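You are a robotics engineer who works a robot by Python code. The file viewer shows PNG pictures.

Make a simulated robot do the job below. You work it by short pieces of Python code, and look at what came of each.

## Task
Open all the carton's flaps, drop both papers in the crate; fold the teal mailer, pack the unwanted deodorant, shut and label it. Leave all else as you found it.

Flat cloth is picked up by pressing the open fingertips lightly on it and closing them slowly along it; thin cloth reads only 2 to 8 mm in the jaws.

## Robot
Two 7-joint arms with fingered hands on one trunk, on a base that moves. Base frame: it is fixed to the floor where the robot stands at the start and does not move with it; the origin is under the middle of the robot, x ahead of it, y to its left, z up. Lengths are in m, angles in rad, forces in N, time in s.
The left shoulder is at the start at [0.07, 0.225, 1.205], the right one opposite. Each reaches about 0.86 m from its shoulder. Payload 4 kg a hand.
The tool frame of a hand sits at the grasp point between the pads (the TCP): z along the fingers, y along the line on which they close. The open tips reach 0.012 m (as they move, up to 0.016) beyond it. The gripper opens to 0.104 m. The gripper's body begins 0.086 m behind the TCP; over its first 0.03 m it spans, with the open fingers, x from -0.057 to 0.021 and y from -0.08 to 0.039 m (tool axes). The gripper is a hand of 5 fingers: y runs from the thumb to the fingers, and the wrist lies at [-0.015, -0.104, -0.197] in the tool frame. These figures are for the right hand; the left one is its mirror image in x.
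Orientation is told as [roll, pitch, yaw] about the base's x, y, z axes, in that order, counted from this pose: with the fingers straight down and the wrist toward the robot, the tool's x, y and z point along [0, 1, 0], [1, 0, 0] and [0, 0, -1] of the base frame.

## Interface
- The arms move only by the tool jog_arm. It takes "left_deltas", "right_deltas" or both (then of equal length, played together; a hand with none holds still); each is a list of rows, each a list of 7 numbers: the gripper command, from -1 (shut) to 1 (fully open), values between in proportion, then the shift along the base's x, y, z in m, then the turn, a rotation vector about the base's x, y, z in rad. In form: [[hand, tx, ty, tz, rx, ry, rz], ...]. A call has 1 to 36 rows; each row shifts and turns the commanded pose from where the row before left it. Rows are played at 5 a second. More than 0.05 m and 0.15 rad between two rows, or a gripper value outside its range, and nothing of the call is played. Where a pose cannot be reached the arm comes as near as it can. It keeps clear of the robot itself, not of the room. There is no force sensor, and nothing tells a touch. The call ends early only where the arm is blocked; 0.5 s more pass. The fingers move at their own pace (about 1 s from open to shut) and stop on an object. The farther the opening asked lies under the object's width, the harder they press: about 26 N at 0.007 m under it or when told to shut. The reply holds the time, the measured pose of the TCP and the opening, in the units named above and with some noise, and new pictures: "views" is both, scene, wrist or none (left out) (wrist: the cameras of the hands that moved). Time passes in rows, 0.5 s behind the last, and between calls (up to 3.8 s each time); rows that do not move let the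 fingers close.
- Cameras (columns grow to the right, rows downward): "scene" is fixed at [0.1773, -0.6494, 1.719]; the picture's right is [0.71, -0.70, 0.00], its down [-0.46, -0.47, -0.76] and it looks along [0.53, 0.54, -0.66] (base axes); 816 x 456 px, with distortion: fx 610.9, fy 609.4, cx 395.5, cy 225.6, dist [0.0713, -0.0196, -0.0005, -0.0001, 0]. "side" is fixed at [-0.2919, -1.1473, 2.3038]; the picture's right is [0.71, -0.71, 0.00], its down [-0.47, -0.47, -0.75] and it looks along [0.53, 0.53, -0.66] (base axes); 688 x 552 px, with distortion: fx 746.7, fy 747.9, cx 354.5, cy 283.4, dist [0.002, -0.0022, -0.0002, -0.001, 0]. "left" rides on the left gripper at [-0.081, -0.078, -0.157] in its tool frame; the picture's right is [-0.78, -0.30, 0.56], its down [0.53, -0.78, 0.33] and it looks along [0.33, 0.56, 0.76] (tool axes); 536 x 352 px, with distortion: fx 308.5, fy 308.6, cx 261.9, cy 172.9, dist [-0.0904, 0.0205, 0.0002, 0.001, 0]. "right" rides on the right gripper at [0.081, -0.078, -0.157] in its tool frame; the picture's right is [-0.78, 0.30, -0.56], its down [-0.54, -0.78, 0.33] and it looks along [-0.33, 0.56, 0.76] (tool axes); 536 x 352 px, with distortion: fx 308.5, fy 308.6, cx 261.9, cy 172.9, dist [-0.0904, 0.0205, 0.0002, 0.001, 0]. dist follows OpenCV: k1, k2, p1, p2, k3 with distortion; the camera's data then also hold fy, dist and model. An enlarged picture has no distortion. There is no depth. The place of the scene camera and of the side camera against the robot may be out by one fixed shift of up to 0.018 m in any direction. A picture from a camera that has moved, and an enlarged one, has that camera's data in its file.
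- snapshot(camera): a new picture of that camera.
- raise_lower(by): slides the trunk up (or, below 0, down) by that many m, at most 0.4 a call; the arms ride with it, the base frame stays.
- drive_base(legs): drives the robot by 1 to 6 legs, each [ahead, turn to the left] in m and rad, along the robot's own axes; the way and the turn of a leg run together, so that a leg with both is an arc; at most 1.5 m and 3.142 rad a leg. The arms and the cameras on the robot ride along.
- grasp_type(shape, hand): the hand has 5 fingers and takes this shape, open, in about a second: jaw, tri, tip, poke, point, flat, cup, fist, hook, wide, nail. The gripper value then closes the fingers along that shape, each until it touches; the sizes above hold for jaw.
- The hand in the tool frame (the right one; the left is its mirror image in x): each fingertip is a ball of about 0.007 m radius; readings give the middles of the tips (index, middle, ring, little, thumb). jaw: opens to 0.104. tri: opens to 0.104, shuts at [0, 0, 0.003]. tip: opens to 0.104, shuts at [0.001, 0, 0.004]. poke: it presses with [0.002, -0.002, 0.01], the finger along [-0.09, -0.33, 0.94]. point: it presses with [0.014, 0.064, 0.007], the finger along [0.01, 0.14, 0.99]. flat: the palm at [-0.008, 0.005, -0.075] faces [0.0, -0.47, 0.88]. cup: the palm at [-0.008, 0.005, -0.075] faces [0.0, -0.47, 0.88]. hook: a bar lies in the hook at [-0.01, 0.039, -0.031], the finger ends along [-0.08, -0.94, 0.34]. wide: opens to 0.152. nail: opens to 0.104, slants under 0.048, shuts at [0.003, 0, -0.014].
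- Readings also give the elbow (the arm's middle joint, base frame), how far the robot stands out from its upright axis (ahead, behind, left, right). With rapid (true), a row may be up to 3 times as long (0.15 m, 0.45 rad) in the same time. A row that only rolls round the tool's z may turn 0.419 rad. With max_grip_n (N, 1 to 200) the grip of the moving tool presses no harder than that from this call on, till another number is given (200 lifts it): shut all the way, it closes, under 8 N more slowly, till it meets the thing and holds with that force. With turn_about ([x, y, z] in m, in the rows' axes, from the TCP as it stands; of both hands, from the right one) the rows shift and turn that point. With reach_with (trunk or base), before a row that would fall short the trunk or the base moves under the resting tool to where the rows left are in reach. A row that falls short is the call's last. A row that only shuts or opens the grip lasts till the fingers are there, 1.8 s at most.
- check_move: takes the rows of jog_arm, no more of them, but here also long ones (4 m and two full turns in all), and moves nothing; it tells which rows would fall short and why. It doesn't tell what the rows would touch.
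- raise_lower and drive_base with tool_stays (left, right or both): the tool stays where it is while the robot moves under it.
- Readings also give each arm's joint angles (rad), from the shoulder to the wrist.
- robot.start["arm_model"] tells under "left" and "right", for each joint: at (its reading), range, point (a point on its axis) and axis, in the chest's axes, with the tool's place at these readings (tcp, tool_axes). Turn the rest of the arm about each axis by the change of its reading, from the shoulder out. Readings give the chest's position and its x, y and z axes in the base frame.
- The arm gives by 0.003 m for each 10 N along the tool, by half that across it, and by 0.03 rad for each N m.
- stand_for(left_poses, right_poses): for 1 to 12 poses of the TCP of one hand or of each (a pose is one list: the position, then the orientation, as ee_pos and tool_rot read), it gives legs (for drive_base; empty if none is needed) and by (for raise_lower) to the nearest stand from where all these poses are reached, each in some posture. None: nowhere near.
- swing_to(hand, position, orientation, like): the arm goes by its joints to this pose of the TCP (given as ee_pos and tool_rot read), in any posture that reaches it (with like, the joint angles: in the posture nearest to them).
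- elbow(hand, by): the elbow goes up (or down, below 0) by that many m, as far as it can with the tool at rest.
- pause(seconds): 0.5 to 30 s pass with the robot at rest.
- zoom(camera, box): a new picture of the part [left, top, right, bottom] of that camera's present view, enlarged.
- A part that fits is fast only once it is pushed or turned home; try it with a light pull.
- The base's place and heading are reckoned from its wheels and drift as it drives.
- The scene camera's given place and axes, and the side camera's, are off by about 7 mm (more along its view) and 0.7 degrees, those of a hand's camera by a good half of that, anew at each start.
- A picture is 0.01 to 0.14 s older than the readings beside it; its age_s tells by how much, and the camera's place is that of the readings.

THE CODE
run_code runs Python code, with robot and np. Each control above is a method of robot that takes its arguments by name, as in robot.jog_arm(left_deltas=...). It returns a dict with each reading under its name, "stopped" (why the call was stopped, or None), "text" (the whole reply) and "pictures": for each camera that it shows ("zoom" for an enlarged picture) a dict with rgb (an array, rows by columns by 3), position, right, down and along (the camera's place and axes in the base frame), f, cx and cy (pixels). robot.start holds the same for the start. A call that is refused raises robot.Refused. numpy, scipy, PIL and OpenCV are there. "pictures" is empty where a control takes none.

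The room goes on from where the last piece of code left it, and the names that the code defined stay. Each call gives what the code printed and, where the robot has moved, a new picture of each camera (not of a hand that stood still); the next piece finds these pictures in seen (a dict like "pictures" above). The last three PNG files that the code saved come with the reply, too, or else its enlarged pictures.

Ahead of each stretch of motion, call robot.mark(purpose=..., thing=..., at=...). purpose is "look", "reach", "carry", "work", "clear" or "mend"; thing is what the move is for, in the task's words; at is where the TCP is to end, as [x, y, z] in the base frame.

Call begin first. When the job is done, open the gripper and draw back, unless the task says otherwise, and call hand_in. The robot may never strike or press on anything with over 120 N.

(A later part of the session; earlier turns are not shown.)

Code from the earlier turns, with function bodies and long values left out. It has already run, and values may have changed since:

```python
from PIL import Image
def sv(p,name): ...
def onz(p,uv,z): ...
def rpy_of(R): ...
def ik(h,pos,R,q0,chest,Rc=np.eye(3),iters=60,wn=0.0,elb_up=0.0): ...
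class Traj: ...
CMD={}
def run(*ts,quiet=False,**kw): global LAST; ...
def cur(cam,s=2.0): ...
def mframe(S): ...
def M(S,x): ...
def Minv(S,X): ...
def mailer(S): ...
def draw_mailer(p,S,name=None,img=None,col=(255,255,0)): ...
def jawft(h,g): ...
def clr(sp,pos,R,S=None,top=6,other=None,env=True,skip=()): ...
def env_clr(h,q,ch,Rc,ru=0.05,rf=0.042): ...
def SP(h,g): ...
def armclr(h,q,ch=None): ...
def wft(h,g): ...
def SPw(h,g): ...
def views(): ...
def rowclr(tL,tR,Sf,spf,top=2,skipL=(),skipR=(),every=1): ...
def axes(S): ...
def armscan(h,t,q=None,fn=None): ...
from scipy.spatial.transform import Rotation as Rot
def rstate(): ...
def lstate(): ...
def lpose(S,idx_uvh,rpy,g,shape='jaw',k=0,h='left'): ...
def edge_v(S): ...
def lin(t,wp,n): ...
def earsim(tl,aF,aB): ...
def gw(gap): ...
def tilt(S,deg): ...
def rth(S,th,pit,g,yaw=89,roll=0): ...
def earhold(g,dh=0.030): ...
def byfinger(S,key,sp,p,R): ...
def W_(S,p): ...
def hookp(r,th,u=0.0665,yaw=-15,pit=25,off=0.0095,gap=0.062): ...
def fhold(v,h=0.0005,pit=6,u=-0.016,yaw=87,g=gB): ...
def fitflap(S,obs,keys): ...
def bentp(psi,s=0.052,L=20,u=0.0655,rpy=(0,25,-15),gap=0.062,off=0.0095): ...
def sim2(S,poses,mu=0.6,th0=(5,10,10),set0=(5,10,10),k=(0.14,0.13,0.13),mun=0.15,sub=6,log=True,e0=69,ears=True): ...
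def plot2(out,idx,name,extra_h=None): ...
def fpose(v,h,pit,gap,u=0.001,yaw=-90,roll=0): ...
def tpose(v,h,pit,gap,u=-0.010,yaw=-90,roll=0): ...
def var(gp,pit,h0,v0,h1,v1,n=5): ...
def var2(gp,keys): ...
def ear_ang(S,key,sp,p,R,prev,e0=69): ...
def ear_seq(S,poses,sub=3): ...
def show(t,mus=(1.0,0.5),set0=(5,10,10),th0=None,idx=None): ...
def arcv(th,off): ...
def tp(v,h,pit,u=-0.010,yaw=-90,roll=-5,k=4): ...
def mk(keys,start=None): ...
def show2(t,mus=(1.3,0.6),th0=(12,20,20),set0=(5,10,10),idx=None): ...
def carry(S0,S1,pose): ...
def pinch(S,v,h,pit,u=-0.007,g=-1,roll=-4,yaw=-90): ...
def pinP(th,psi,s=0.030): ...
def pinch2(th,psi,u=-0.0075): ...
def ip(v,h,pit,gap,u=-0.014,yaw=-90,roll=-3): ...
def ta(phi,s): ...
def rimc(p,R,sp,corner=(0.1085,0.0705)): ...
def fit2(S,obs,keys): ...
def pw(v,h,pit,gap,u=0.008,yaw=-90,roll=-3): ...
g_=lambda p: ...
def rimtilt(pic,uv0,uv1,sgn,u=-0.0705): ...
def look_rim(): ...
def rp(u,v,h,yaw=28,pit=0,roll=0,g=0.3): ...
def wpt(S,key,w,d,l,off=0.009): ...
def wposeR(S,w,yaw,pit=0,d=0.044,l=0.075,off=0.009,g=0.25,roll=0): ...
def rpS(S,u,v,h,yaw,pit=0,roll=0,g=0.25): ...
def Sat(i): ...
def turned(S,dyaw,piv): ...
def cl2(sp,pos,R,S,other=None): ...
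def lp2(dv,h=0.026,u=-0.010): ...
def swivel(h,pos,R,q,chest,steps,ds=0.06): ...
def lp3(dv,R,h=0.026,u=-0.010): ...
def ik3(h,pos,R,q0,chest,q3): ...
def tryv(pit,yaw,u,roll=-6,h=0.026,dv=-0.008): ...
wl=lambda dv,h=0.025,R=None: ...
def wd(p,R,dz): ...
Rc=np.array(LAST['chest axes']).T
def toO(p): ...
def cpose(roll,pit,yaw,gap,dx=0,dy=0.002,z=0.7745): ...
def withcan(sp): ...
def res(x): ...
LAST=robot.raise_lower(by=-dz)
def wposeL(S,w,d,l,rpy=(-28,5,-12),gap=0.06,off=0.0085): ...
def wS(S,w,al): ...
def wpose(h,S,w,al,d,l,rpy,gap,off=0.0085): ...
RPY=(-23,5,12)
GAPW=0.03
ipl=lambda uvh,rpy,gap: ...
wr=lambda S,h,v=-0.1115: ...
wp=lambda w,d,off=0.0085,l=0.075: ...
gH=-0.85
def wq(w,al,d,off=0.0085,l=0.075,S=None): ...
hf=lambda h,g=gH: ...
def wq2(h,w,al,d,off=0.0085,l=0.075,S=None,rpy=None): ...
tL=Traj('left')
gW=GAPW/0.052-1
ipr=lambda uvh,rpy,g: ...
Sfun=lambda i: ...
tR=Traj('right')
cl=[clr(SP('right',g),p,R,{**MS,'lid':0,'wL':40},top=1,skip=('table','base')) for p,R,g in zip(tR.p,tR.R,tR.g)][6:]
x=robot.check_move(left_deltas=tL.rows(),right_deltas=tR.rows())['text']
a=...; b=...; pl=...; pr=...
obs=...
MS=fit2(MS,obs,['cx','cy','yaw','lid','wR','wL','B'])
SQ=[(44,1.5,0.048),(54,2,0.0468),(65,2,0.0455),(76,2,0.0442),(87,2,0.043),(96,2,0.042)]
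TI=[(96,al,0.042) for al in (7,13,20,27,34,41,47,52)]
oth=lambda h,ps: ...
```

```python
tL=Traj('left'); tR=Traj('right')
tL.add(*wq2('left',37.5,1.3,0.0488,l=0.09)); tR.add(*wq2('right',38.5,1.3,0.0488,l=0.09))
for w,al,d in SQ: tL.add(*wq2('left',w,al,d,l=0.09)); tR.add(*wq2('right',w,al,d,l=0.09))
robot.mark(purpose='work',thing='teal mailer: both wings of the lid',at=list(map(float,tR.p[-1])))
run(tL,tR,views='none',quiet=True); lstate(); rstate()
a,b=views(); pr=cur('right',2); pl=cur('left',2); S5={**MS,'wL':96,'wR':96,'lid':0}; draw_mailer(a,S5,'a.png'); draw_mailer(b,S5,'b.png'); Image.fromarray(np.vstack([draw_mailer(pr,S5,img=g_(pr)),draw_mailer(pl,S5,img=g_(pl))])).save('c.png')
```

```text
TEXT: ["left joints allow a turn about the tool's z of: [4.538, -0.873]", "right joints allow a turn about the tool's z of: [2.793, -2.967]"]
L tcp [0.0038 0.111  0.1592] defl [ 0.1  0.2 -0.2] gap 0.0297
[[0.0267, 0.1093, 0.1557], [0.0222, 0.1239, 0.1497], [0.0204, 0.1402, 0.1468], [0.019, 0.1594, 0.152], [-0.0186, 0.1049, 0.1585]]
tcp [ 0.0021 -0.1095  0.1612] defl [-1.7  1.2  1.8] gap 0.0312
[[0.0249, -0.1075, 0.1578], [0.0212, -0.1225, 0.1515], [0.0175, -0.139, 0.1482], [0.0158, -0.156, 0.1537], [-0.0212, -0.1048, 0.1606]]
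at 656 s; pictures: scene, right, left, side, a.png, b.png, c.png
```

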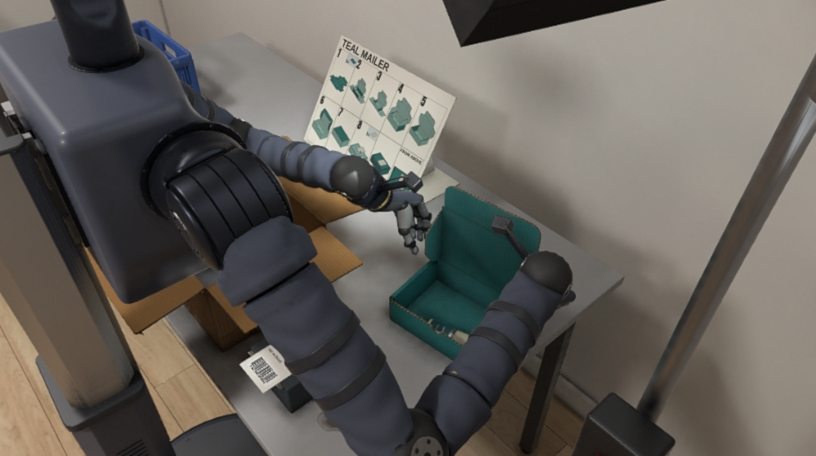

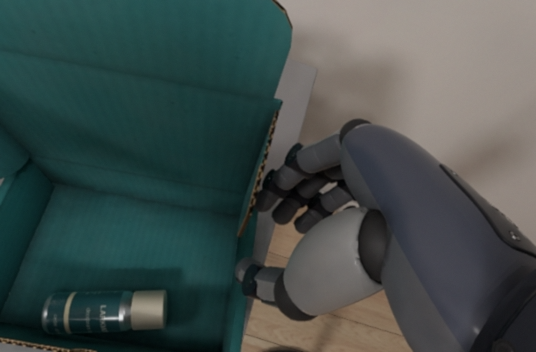

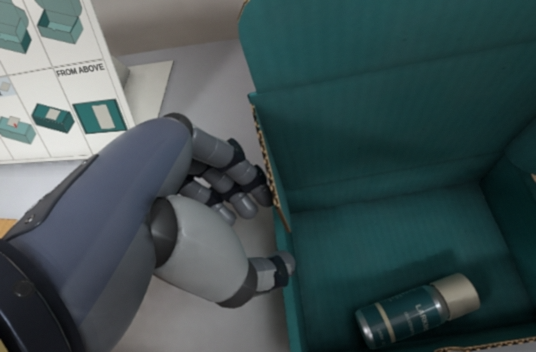

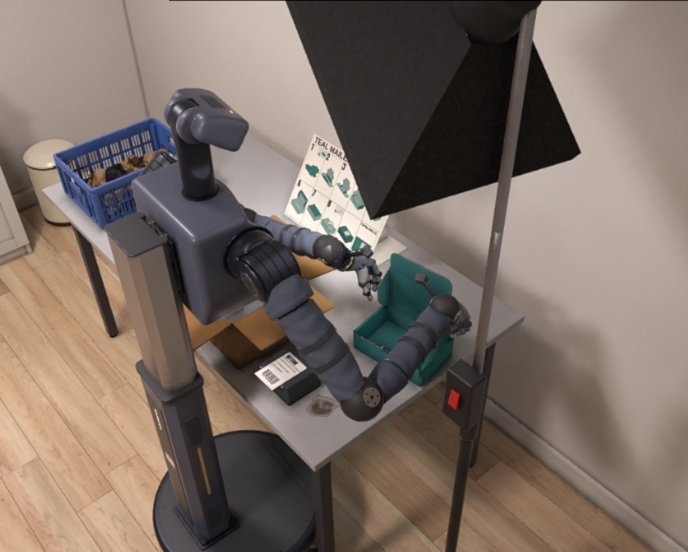

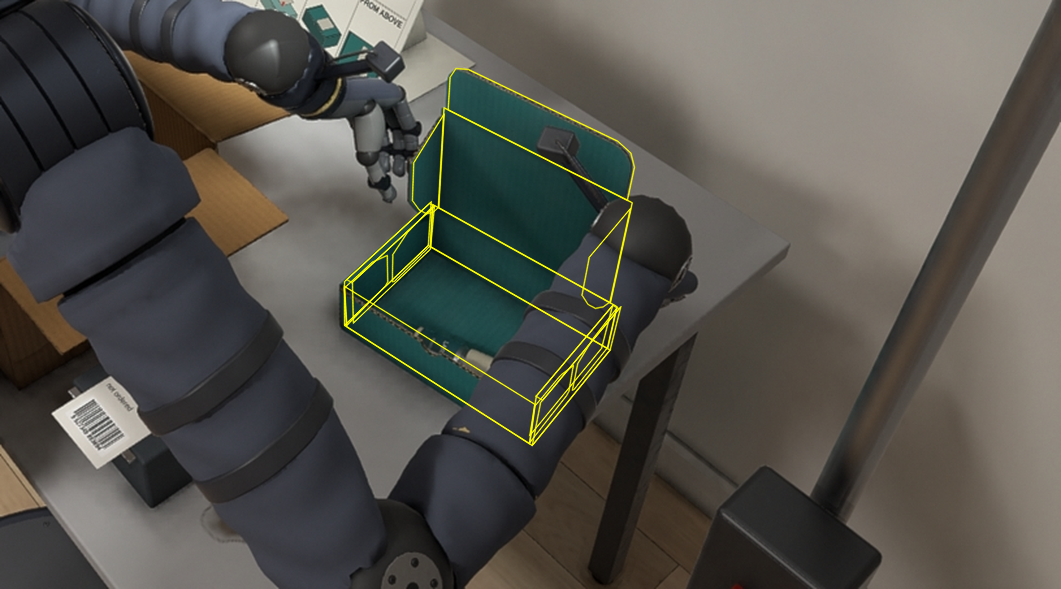

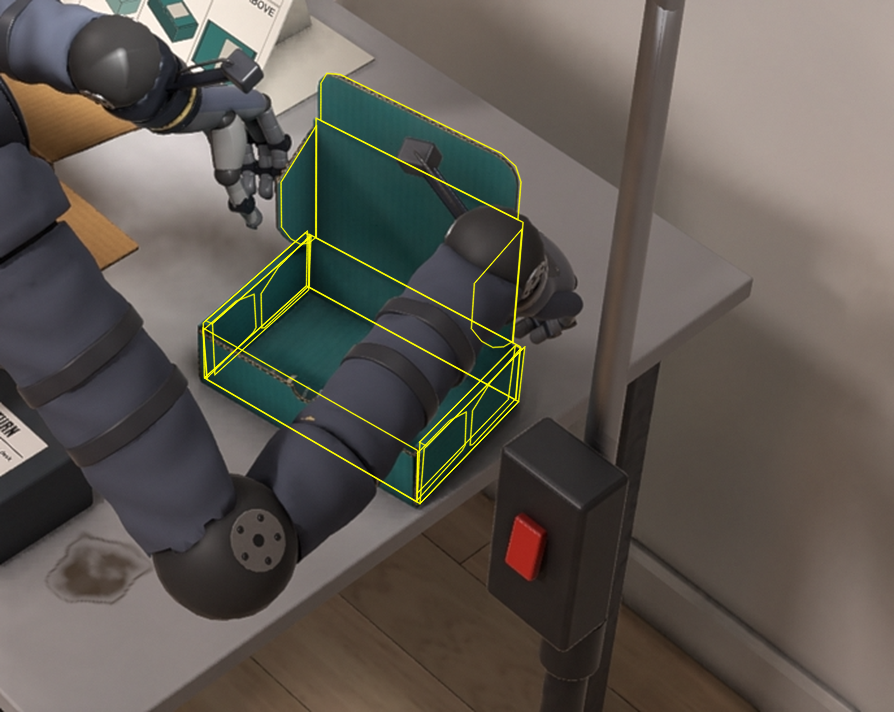

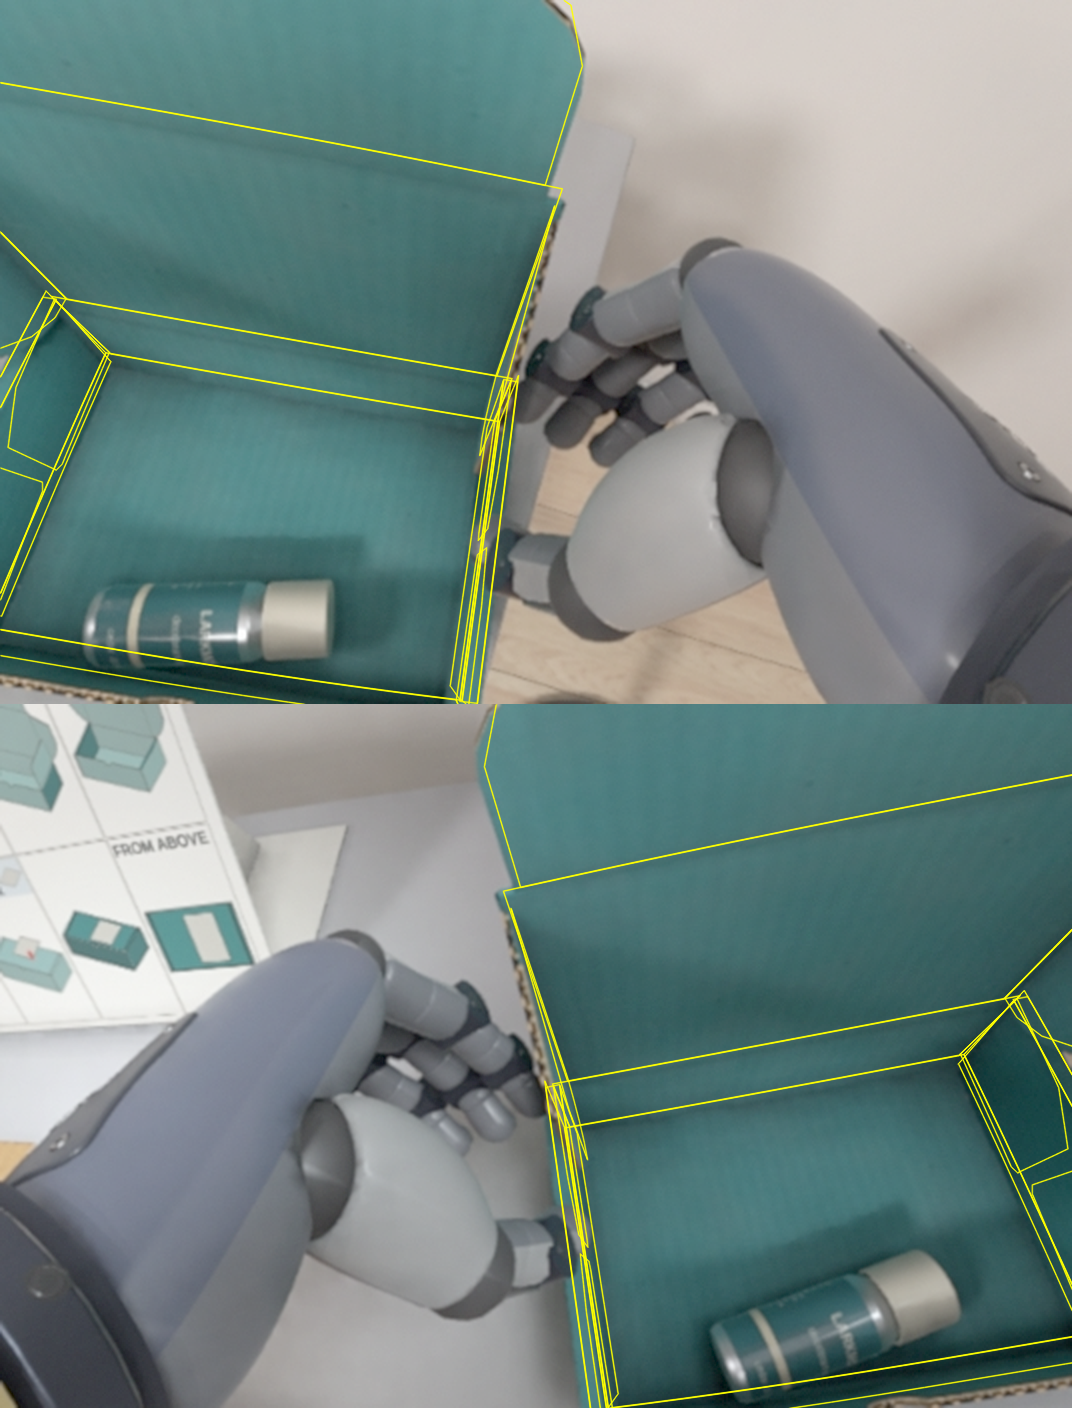

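```python
tL=Traj('left'); tR=Traj('right')
for al in (6,13,20,27,33): tL.add(*wq2('left',97,al,0.043,l=0.09)); tR.add(*wq2('right',96,al,0.042,l=0.089))
robot.mark(purpose='work',thing='teal mailer: shut the lid, wings inside',at=list(map(float,wq2('right',96,52,0.042,l=0.09)[0])))
run(tL,tR,views='none',quiet=True)
a,b=views(); pr=cur('right',2); pl=cur('left',2); S5={**MS,'wL':96,'wR':96,'lid':31}; draw_mailer(a,S5,'a.png'); draw_mailer(b,S5,'b.png'); Image.fromarray(np.vstack([draw_mailer(pr,S5,img=g_(pr)),draw_mailer(pl,S5,img=g_(pl))])).save('c.png')
```

```text
TEXT: ["left joints allow a turn about the tool's z of: [4.887, -1.396]", "right joints allow a turn about the tool's z of: [2.793, -2.967]"]
at 658 s; pictures: scene, right, left, side, a.png, b.png, c.png
```

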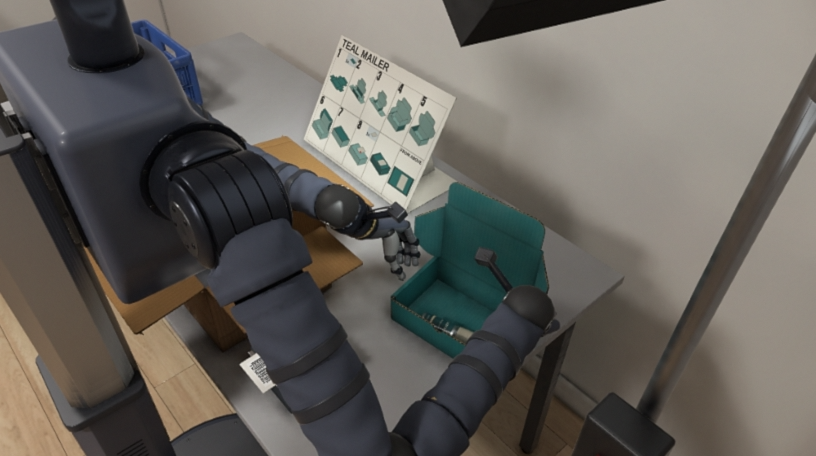

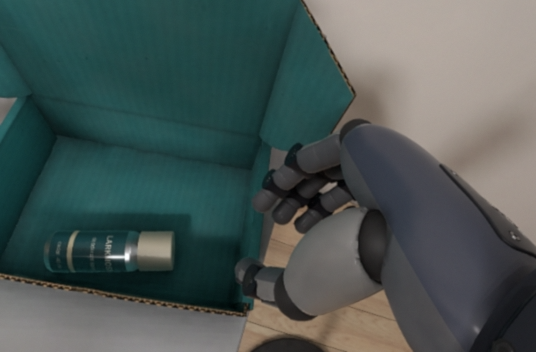

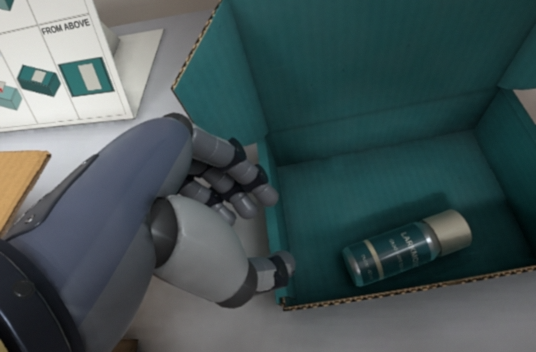

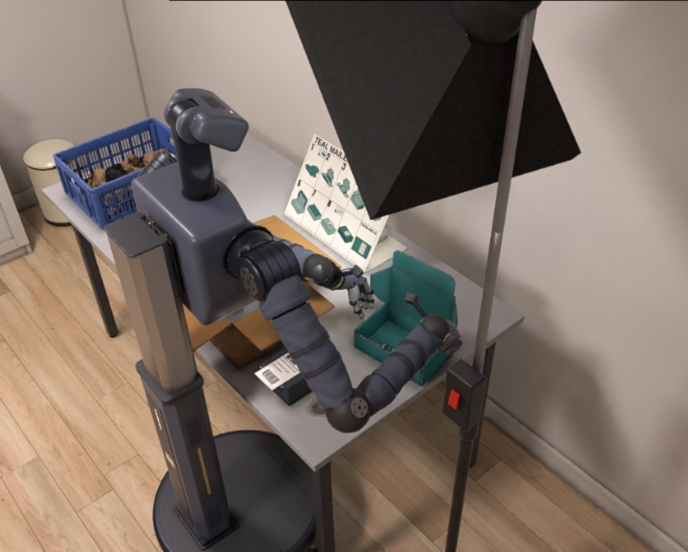

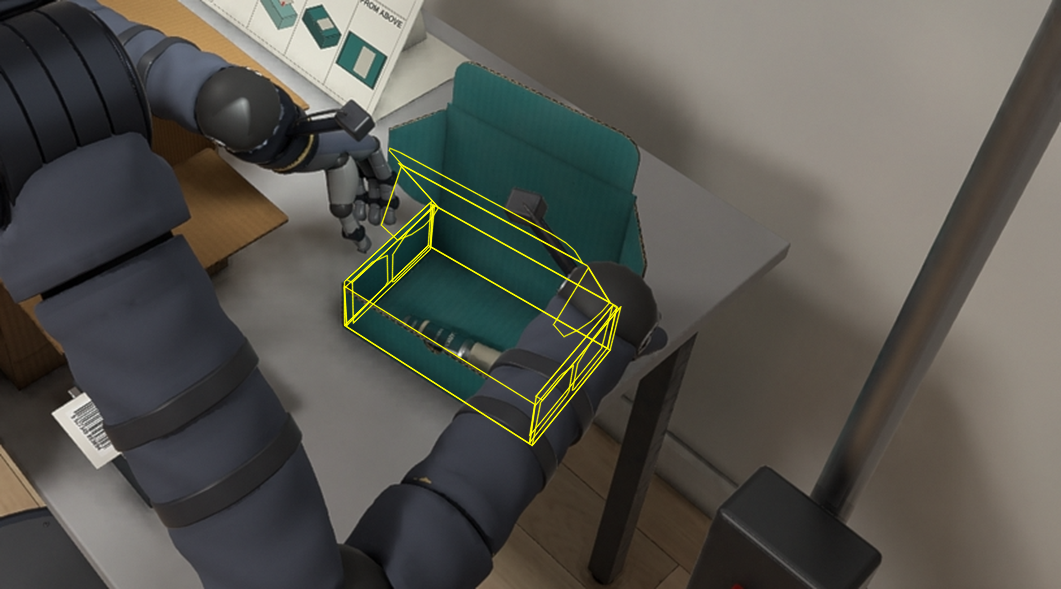

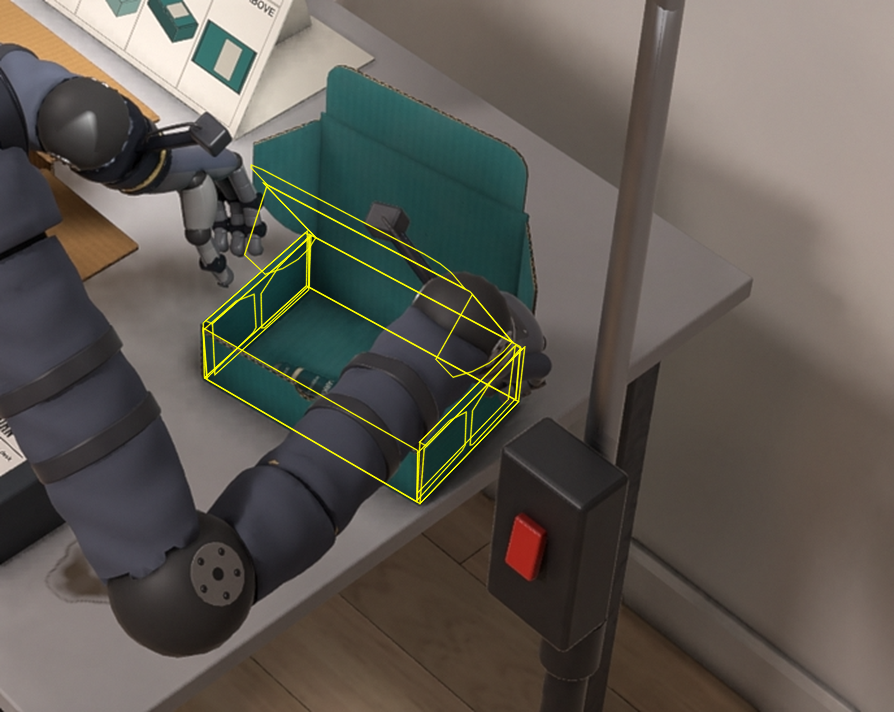

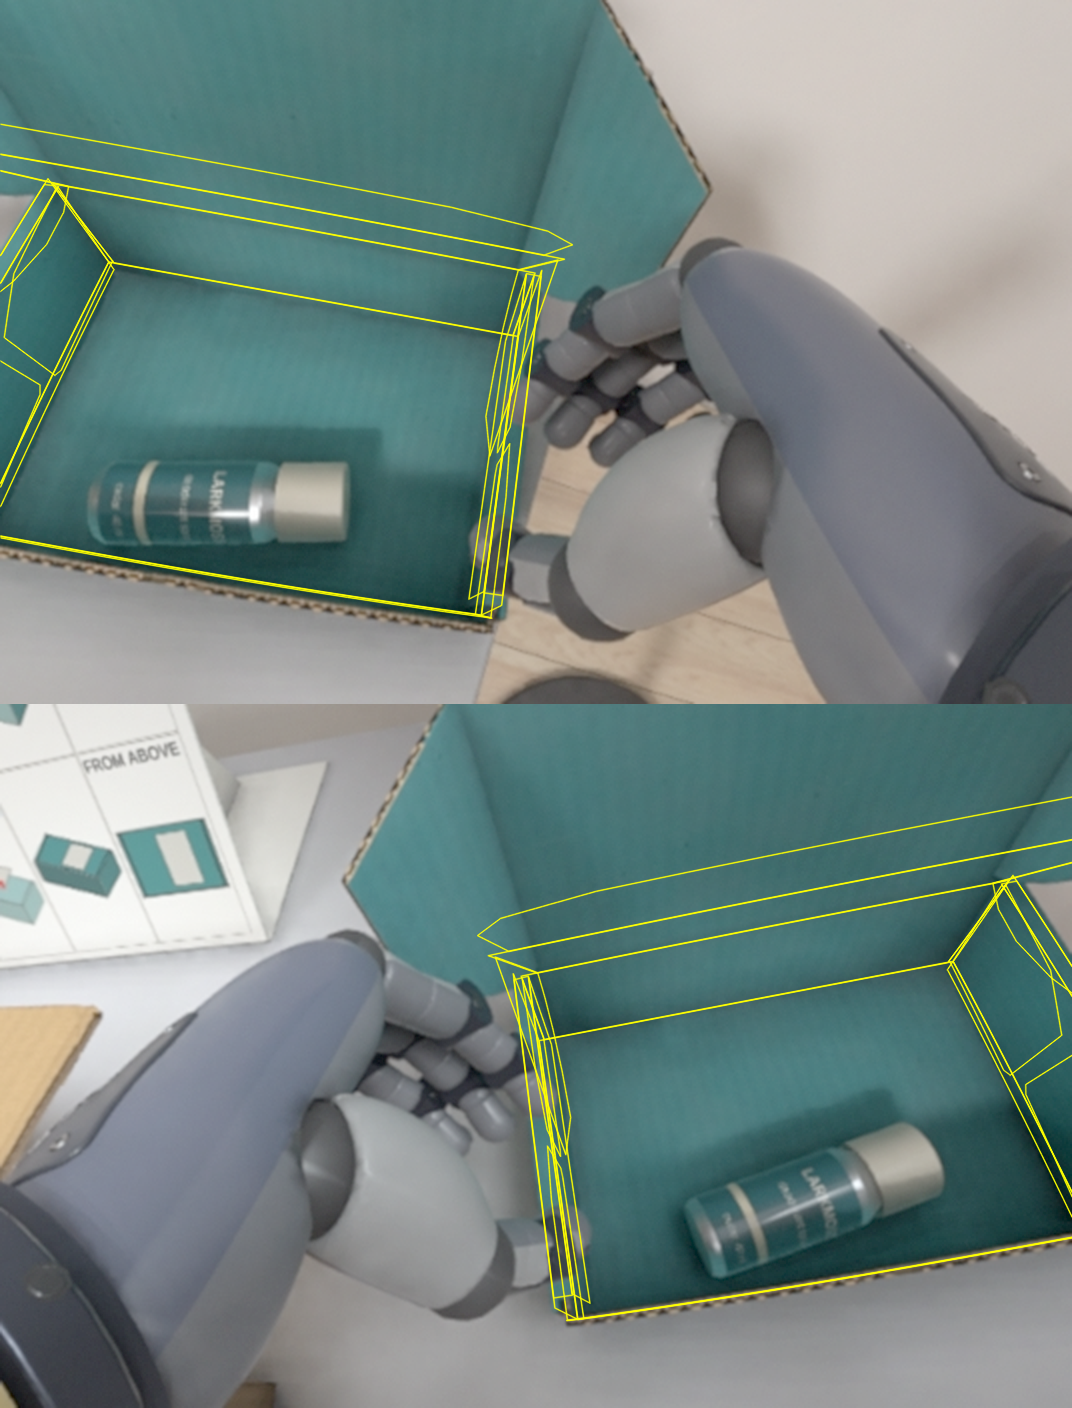

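```python
obs=[(a,(344,284),'F',0.068,-0.1125),(a,(344,325),'L',0,0.074),(a,(635,196),'lid',0.143,-0.105),(a,(448,104),'lid',0.143,0.105),(a,(389,128),'wL',0.058,0.115),
(b,(203,326),'F',0.068,-0.1125),(b,(527,214),'lid',0.143,-0.105),(b,(322,113),'lid',0.143,0.105),(b,(253,143),'wL',0.058,0.115),
(pr,(710,190),'wR',0.058,0.115),(pr,(492,628),'F',0.068,0.1125),(pl,(343,178),'wL',0.058,0.115),(pl,(566,614),'F',0.068,-0.1125),(pl,(535,268),'lid',0,0.105),(pr,(521,268),'lid',0,-0.105)]
MS=fit2({**MS,'wL':47,'wR':47},obs,['cx','cy','yaw','lid','wR','wL','B','F']); U_,V_,Z_=axes(MS)
def lidS(S,w,al):
    B=min(S['B'] if S['B']>90 else 91.5,92.0); return {**S,'wL':w,'wR':w,'B':B,'lid':al+90-B}
def FT(h,gap): return np.array(wft('left',gw(gap)) if h=='left' else jawft('right',gap/0.052-1))
def SPH(h,g): return SPw('left',g) if h=='left' else SP('right',g)
def two(h,S,I,T,lean):
    sg=1 if h=='left' else -1; I=M(S,I*np.array([1,sg,1])); T=M(S,T*np.array([1,sg,1])); L=np.linalg.norm(I-T); gap=np.sqrt(L*L-0.006**2)-0.0149
    f=FT(h,gap); a1=f[0]-f[4]; a1/=np.linalg.norm(a1); a2=np.array([0,0,1.])-a1*a1[2]; a2/=np.linalg.norm(a2)
    b1=(I-T)/L; dn=np.array([0,0,-1.]); dn-=b1*(b1@dn); dn/=np.linalg.norm(dn); sd=np.cross(b1,dn); sd*=np.sign(sd@(-sg*axes(S)[1])); b2=dn*np.cos(np.radians(lean))+sd*np.sin(np.radians(lean))
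    R=np.c_[b1,b2,np.cross(b1,b2)]@np.c_[a1,a2,np.cross(a1,a2)].T
    return I-R@f[0],R,(gw(gap) if h=='left' else gap/0.052-1)
def corner(h,S,w,al,li,lt=0.106,d=0.034,vi=0.094,lean=35,oi=0.0085,ot=0.009):
    T_=lidS(S,w,al); T=wpt(T_,'wL',w,d,lt,ot); o,A,B,_=mailer(T_)['lid']; I=Minv(S,o+A*li-oi*np.cross(A,B))+[0,vi,0]
    return two(h,S,I,T,lean)
qL=np.array(LAST['left_joint angles']); qR=np.array(LAST['right_joint angles']); ch=np.array(LAST['chest position'])
for lean in (30,40):
  for al,li,lt in ((2,0.122,0.106),(18,0.108,0.106),(35,0.094,0.107),(52,0.088,0.112)):
    L_=corner('left',MS,100,al,li,lt,lean=lean); R_=corner('right',MS,100,al,li,lt,lean=lean)
    rl=ik('left',L_[0],L_[1],qL,ch,Rc); rr=ik('right',R_[0],R_[1],qR,ch,Rc)
    print(lean,al,np.round(rpy_of(L_[1]),0),round(R_[2],2),clr(SPH('left',L_[2]),L_[0],L_[1],lidS(MS,100,al),top=6,skip=('table',)),'|',round(rl[1],3),env_clr('left',rl[0],ch,Rc,0.036,0.033),round(rr[1],3),round(rr[0][3],2),armclr('right',rr[0],ch)[0])
```

```text
{'cx': 0.8153, 'cy': -0.1782, 'yaw': 7.0507, 'lid': -1.0189, 'wR': 46.0335, 'wL': 44.2012, 'B': 90.3528, 'F': 85.9846} [-1.  2. -0. -0.  1.  3.  1. -0.  1. -0. -1.  2.  1.  4. -0.  0.  1. -1. -0. -0. -2. -5.  0.  0. -1.  3.  3. -2. -1.  2.]
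30 2 [-1. -0. -0.] -0.36 0.5 lid idx3- | 0.5 wL th3- | 3.7 wL thN- | 4.7 lid idx2- | 5.5 tuck idx2- | 5.5 wL idx3+ | 0.0 (93, 'flapFar') 0.0 1.37 97
30 18 [-1. -0. -0.] -0.42 0.5 lid idx3- | 0.6 wL th3- | 3.1 lid mid3- | 3.2 wL mid3- | 4.0 wL thN- | 5.0 wL th2- | 0.0 (81, 'flapFar') 0.0 1.42 89
30 35 [-1. -0. -0.] -0.38 -0.2 lid mid3- | -0.0 wL mid3- | 0.5 lid idx3- | 0.5 wL th3- | 3.5 wL th2- | 3.6 lid midN- | 0.0 (65, 'cartR') 0.0 1.45 86
30 52 [-1. -0. -0.] -0.3 -2.5 lid mid3- | -2.3 wL mid3- | -0.4 lid midN- | -0.4 wL midN+ | 0.5 lid idx3- | 0.5 wL th3- | 0.0 (30, 'cartR') 0.0 1.42 90
40 2 [-1. -0. -0.] -0.36 0.5 lid idx3- | 0.5 wL th3- | 3.1 wL thN- | 5.5 wL idx3+ | 5.8 lid idx2- | 5.9 lid mid3- | 0.0 (76, 'flapFar') 0.0 1.18 98
40 18 [-1. -0. -0.] -0.42 0.5 lid idx3- | 0.6 wL th3- | 2.3 lid mid3- | 2.4 wL mid3+ | 3.4 wL thN- | 5.5 wL idx3+ | 0.0 (61, 'flapFar') 0.0 1.24 88
40 35 [-1. -0. -0.] -0.38 -1.8 lid mid3- | -1.7 wL mid3- | 0.5 lid idx3- | 0.5 wL th3- | 2.2 lid midN- | 3.3 wL midN+ | 0.0 (43, 'flapFar') 0.0 1.27 84
40 52 [-1. -0. -0.] -0.3 -6.2 flapR collar- | -4.6 lid mid3- | -4.5 wL mid3- | -3.9 cartR wrist+ | -2.0 cartF collar- | -2.0 cartR collar+ | 0.0 (7, 'cartR') 0.0 1.23 89
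at 658 s; pictures: none, as the robot has not moved
```

```python
LEAN=30
def sqz(h,w,off=0.009,S=None):
    S=S or MS; P=corner(h,S,100,1.5,0.122,0.106,lean=LEAN,oi=0.0145); sg=np.array([1,1 if h=='left' else -1,1]); d=0.034+0.006*(100-w)/54
    dv=wpt(lidS(S,w,1),'wL',w,d,0.106,off)-wpt(lidS(S,100,1.5),'wL',100,0.034,0.106,0.009)
    return P[0]+mframe(S)[1]@(dv*sg),P[1],P[2]
def thumb_at(h,uvh,R,g):
    sg=np.array([1,1 if h=='left' else -1,1]); f=wft('left',g) if h=='left' else jawft('right',g); return M(MS,np.array(uvh)*sg)-R@f[4],R,g
def slerp(Ra,Rb,s): return Rot.from_rotvec(Rot.from_matrix(Rb@Ra.T).as_rotvec()*s).as_matrix()@Ra
TR={}
for h in ('left','right'):
    F_=sqz(h,46,0.0135); Ra=CMD[h][1]; g=F_[2]
    TR[h]=Traj(h).via([thumb_at(h,(-0.048,0.15,0.16),slerp(Ra,F_[1],0.3),g),thumb_at(h,(0.0,0.183,0.178),slerp(Ra,F_[1],0.7),g),thumb_at(h,(0.046,0.17,0.177),F_[1],g),F_],v=0.035,smooth=0.012)
spf={'left':lambda g:SPw('left',g),'right':lambda g:SP('right',g)}
rowclr(TR['left'],TR['right'],MS,spf,top=2,skipL=('table',),skipR=('table',))
print(armscan('right',TR['right'])[0],armscan('left',TR['left'])[0])
for w in (60,75,88,100):
    P=sqz('left',w); print(w,clr(SPH('left',P[2]),P[0],P[1],lidS(MS,w,1),top=4,skip=('table',)))
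```

```text
0  L 21.9 wL mid1+ | 22.6 wL mid2+ || R 17.0 wR mid1+ | 17.7 wR mid2+
1  L 17.1 wL mid1+ | 17.8 wL mid2+ || R 13.8 wR mid1+ | 14.2 wR idx1+
2  L 12.8 wL idx2+ | 13.8 wL idx1+ || R 11.4 wR idx2+ | 12.9 wR idx1+
3  L 7.3 wL idxN- | 8.9 wL idx3- || R 7.1 wR idxN- | 8.8 wR idx3-
4  L 21.5 wL idx3- | 24.4 wL idxN- || R 23.4 wR idx3- | 26.4 wR idxN-
5  L 21.4 wL th3- | 25.5 wL thN- || R 22.3 wR th3- | 26.0 wR thN-
6  L 7.5 wL th3- | 7.7 wL th2- || R 9.0 wR th2- | 9.2 wR th3-
7  L -2.5 wL th2- | -1.4 wL th3- || R -1.3 wR th2- | 0.2 wR th3-
[106, 94, 74, 59, 54, 68, 86, 94] [82, 84, 90, 101, 114, 107, 101, 100]
60 -0.9 wL th2- | 0.2 wL th3- | 1.1 wL thN- | 16.4 lid idx3-
75 0.5 wL th3- | 1.5 wL th2- | 1.9 wL thN- | 8.8 lid idx3-
88 0.5 wL th3- | 2.8 wL thN- | 3.5 wL th2- | 6.4 lid idx3-
100 0.5 wL th3- | 3.9 wL thN- | 5.3 wL th2- | 6.4 lid idx3-
at 658 s; pictures: none, as the robot has not moved
```

```python
TR={}
for h in ('left','right'):
    F_=sqz(h,46,0.018); Ra=CMD[h][1]; g=F_[2]
    t=Traj(h).via([thumb_at(h,(-0.05,0.153,0.16),slerp(Ra,F_[1],0.3),g),thumb_at(h,(0.0,0.185,0.178),slerp(Ra,F_[1],0.7),g),thumb_at(h,(0.044,0.172,0.177),F_[1],g),F_],v=0.035,smooth=0.012)
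    for w,off in ((52,0.0125),(62,0.01),(73,0.009),(84,0.009),(94,0.009),(101,0.009)): t.add(*sqz(h,w,off))
    TR[h]=t
x=robot.check_move(left_deltas=TR['left'].rows(),right_deltas=TR['right'].rows())['text']; print(x[:60])
if x.startswith('every'):
    robot.mark(purpose='mend',thing='teal mailer: take both wings again after the fingers slipped off',at=list(map(float,TR['right'].p[-1])))
    run(TR['left'],TR['right'],views='none')
    a,b=views(); pr=cur('right',2); pl=cur('left',2); S5=lidS(MS,100,1.5); draw_mailer(a,S5,'a.png'); draw_mailer(b,S5,'b.png'); Image.fromarray(np.vstack([draw_mailer(pr,S5,img=g_(pr)),draw_mailer(pl,S5,img=g_(pl))])).save('c.png')
```

```text
every row is in reach
left fingertips at the last pose, as n
TEXT: ["left joints allow a turn about the tool's z of: [5.934, -1.745]", "right joints allow a turn about the tool's z of: [3.491, -1.396]"]
t 661.0 stopped None chest [0.3469, 0.0578, 1.2927] base [0.3462, 0.0576, -0.084]
  left wide pos [0.8637, -0.066, 0.9343] rpy [-31.8 -16.7  -2.1] gap 0.038 err mm [-0.4  1.1 -0.2] deg [ 0.2 -0.4 -0.1]
    q [0.745, 0.375, -1.37, 1.794, -0.143, -0.99, 1.78] elbow [0.6594, 0.3601, 1.0608]
  right jaw pos [0.8875, -0.2734, 0.9363] rpy [ 32.  -16.5  16. ] gap 0.0365 err mm [-2.2  0.7  1.8] deg [ 0.  -0.1 -0.1]
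    q [0.29, 0.672, -0.119, 1.401, 1.592, -1.026, -0.496] elbow [0.472, -0.3867, 1.0459]
at 661 s; pictures: scene, right, left, side, a.png, b.png, c.png
```

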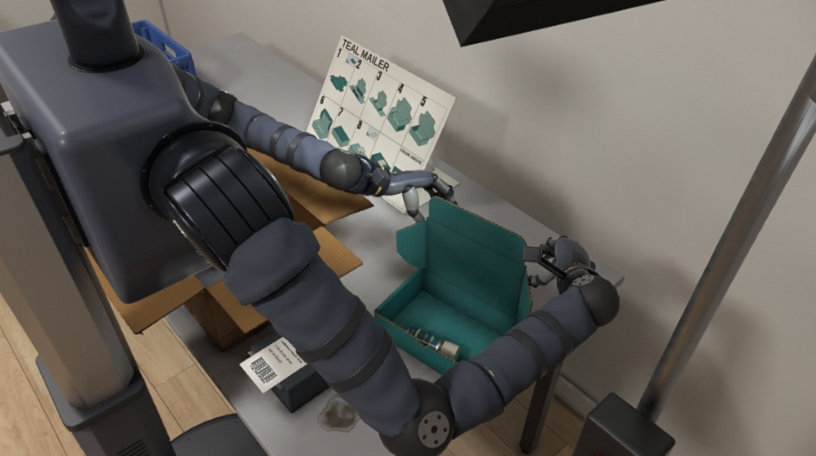

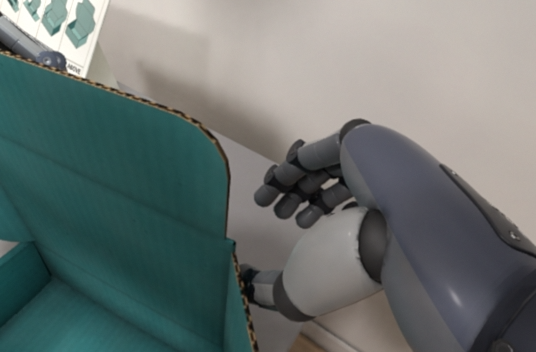

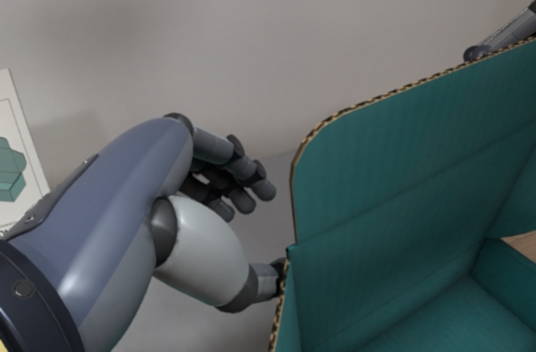

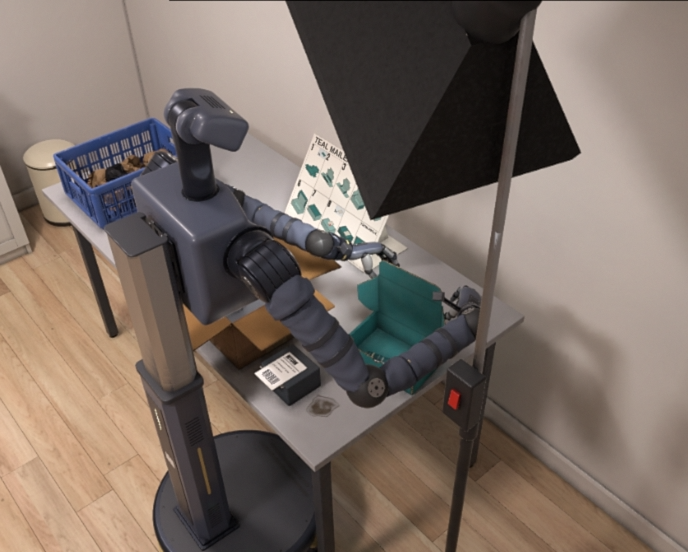

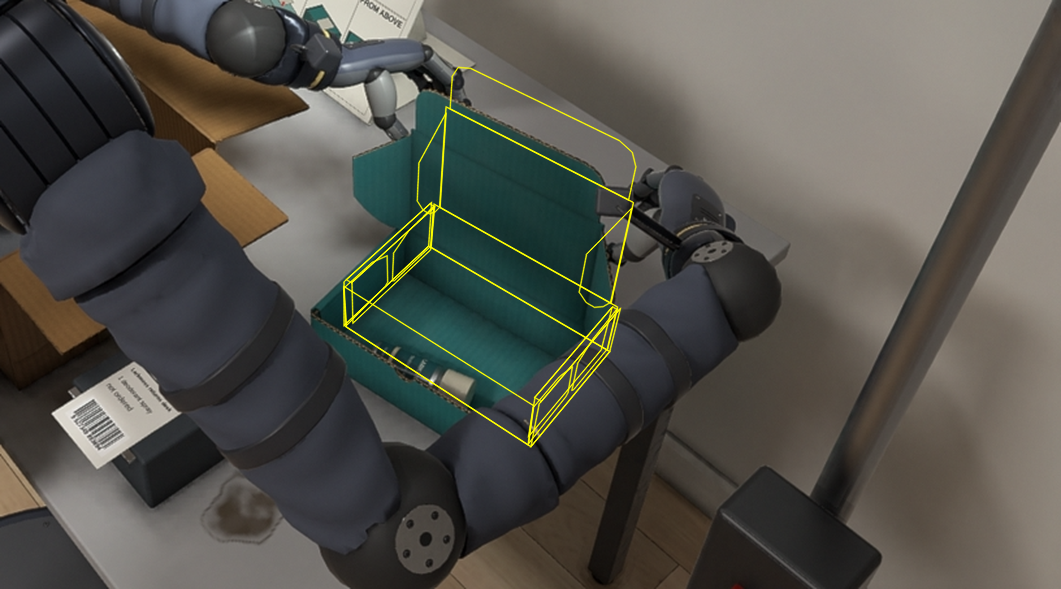

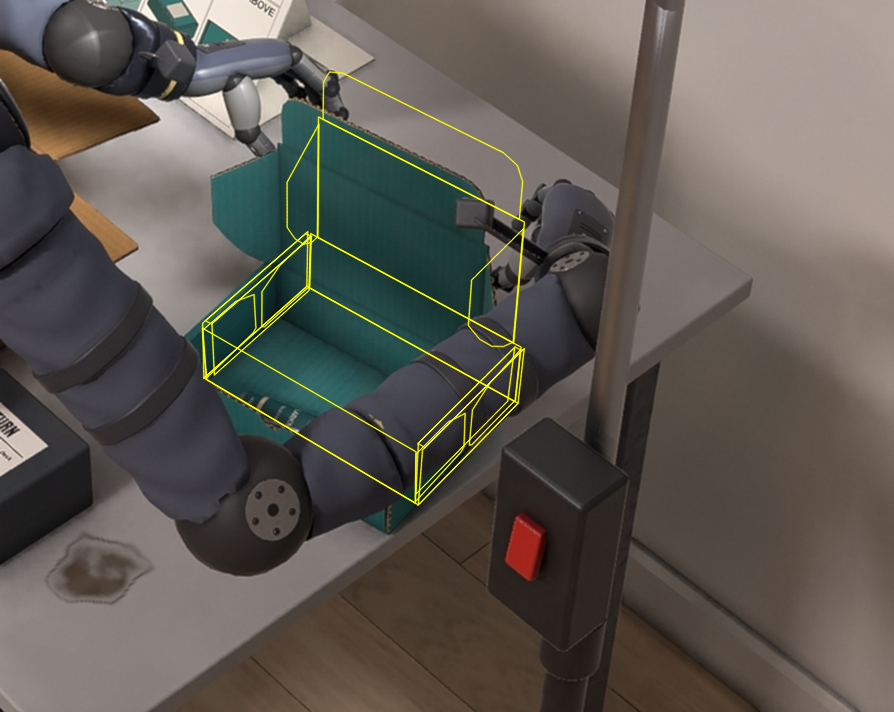

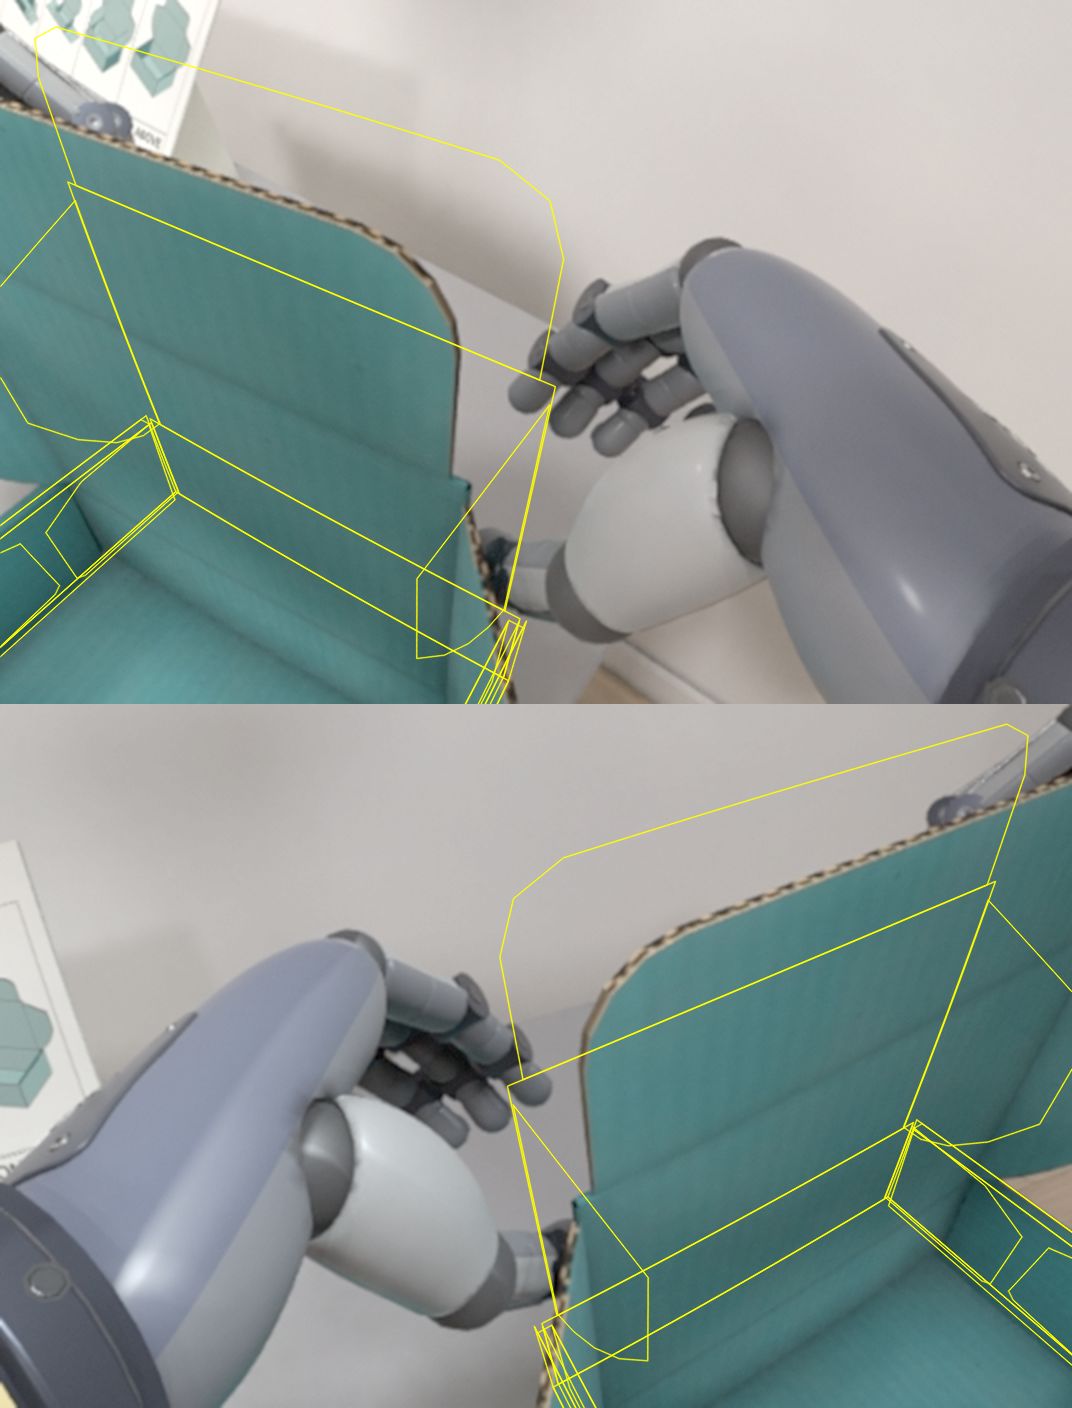

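```python
sv(a,'a.png'); sv(b,'b.png')
obs=[(a,(312,310),'F',0.068,-0.1125),(a,(413,129),'lid',0.143,0.105),(a,(352,157),'wL',0.058,0.115),(a,(354,197),'wL',0.058,0.062),
(b,(278,143),'lid',0.143,0.105),(b,(212,176),'wL',0.058,0.115),(b,(213,226),'wL',0.058,0.062),(b,(389,535),'R',0,-0.074),
(pr,(469,482),'lid',0.143,-0.105),(pl,(573,497),'lid',0.143,0.105),(pr,(62,481),'lid',0,0.105),(pl,(985,468),'lid',0,-0.105)]
S7=fit2({**MS,'cx':MS['cx']-0.045},obs,['cx','cy','yaw','lid','wL','B'])
S8=fit2(S7,obs,['cx','cy','yaw','lid','wL','B','pitch','z'])
draw_mailer(a,S7,'a.png'); draw_mailer(b,S7,'b.png'); Image.fromarray(np.vstack([draw_mailer(pr,S7,img=g_(pr)),draw_mailer(pl,S7,img=g_(pl))])).save('c.png')
for h in ('left','right'): print(clr(SPH(h,CMD[h][2]),CMD[h][0],CMD[h][1],S7,top=4))
print(edge_v(S7))
```

```text
{'cx': 0.7704, 'cy': -0.1817, 'yaw': 8.3344, 'lid': -3.8107, 'wL': 49.1713, 'B': 93.6154} [ 0.  4.  1. -0.  3.  1.  1. -1.  3. -0.  2.  1.  1. -3. -2. -0.  5.  1. -1.  6.  9.  5. -9. 17.]
{'cx': 0.7714, 'cy': -0.1816, 'yaw': 8.2555, 'lid': -4.0251, 'wL': 53.2195, 'B': 93.6479, 'pitch': -1.5627, 'z': 0.7562} [-0.  2. -1. -3.  2.  1.  0. -1. -0. -3.  0.  2.  0. -3. -1. -3. -0. -3.  6.  0.  3. -3. -2. 10.]
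-6.1 lid th2- | -5.7 wL th2- | -3.6 lid th3- | -3.2 wL th3-
-3.9 wR th2- | -1.4 wR th3- | -0.1 lid th2+ | 0.7 lid th3-
-0.1370224929668478
at 661 s; pictures: a.png, b.png, c.png
```

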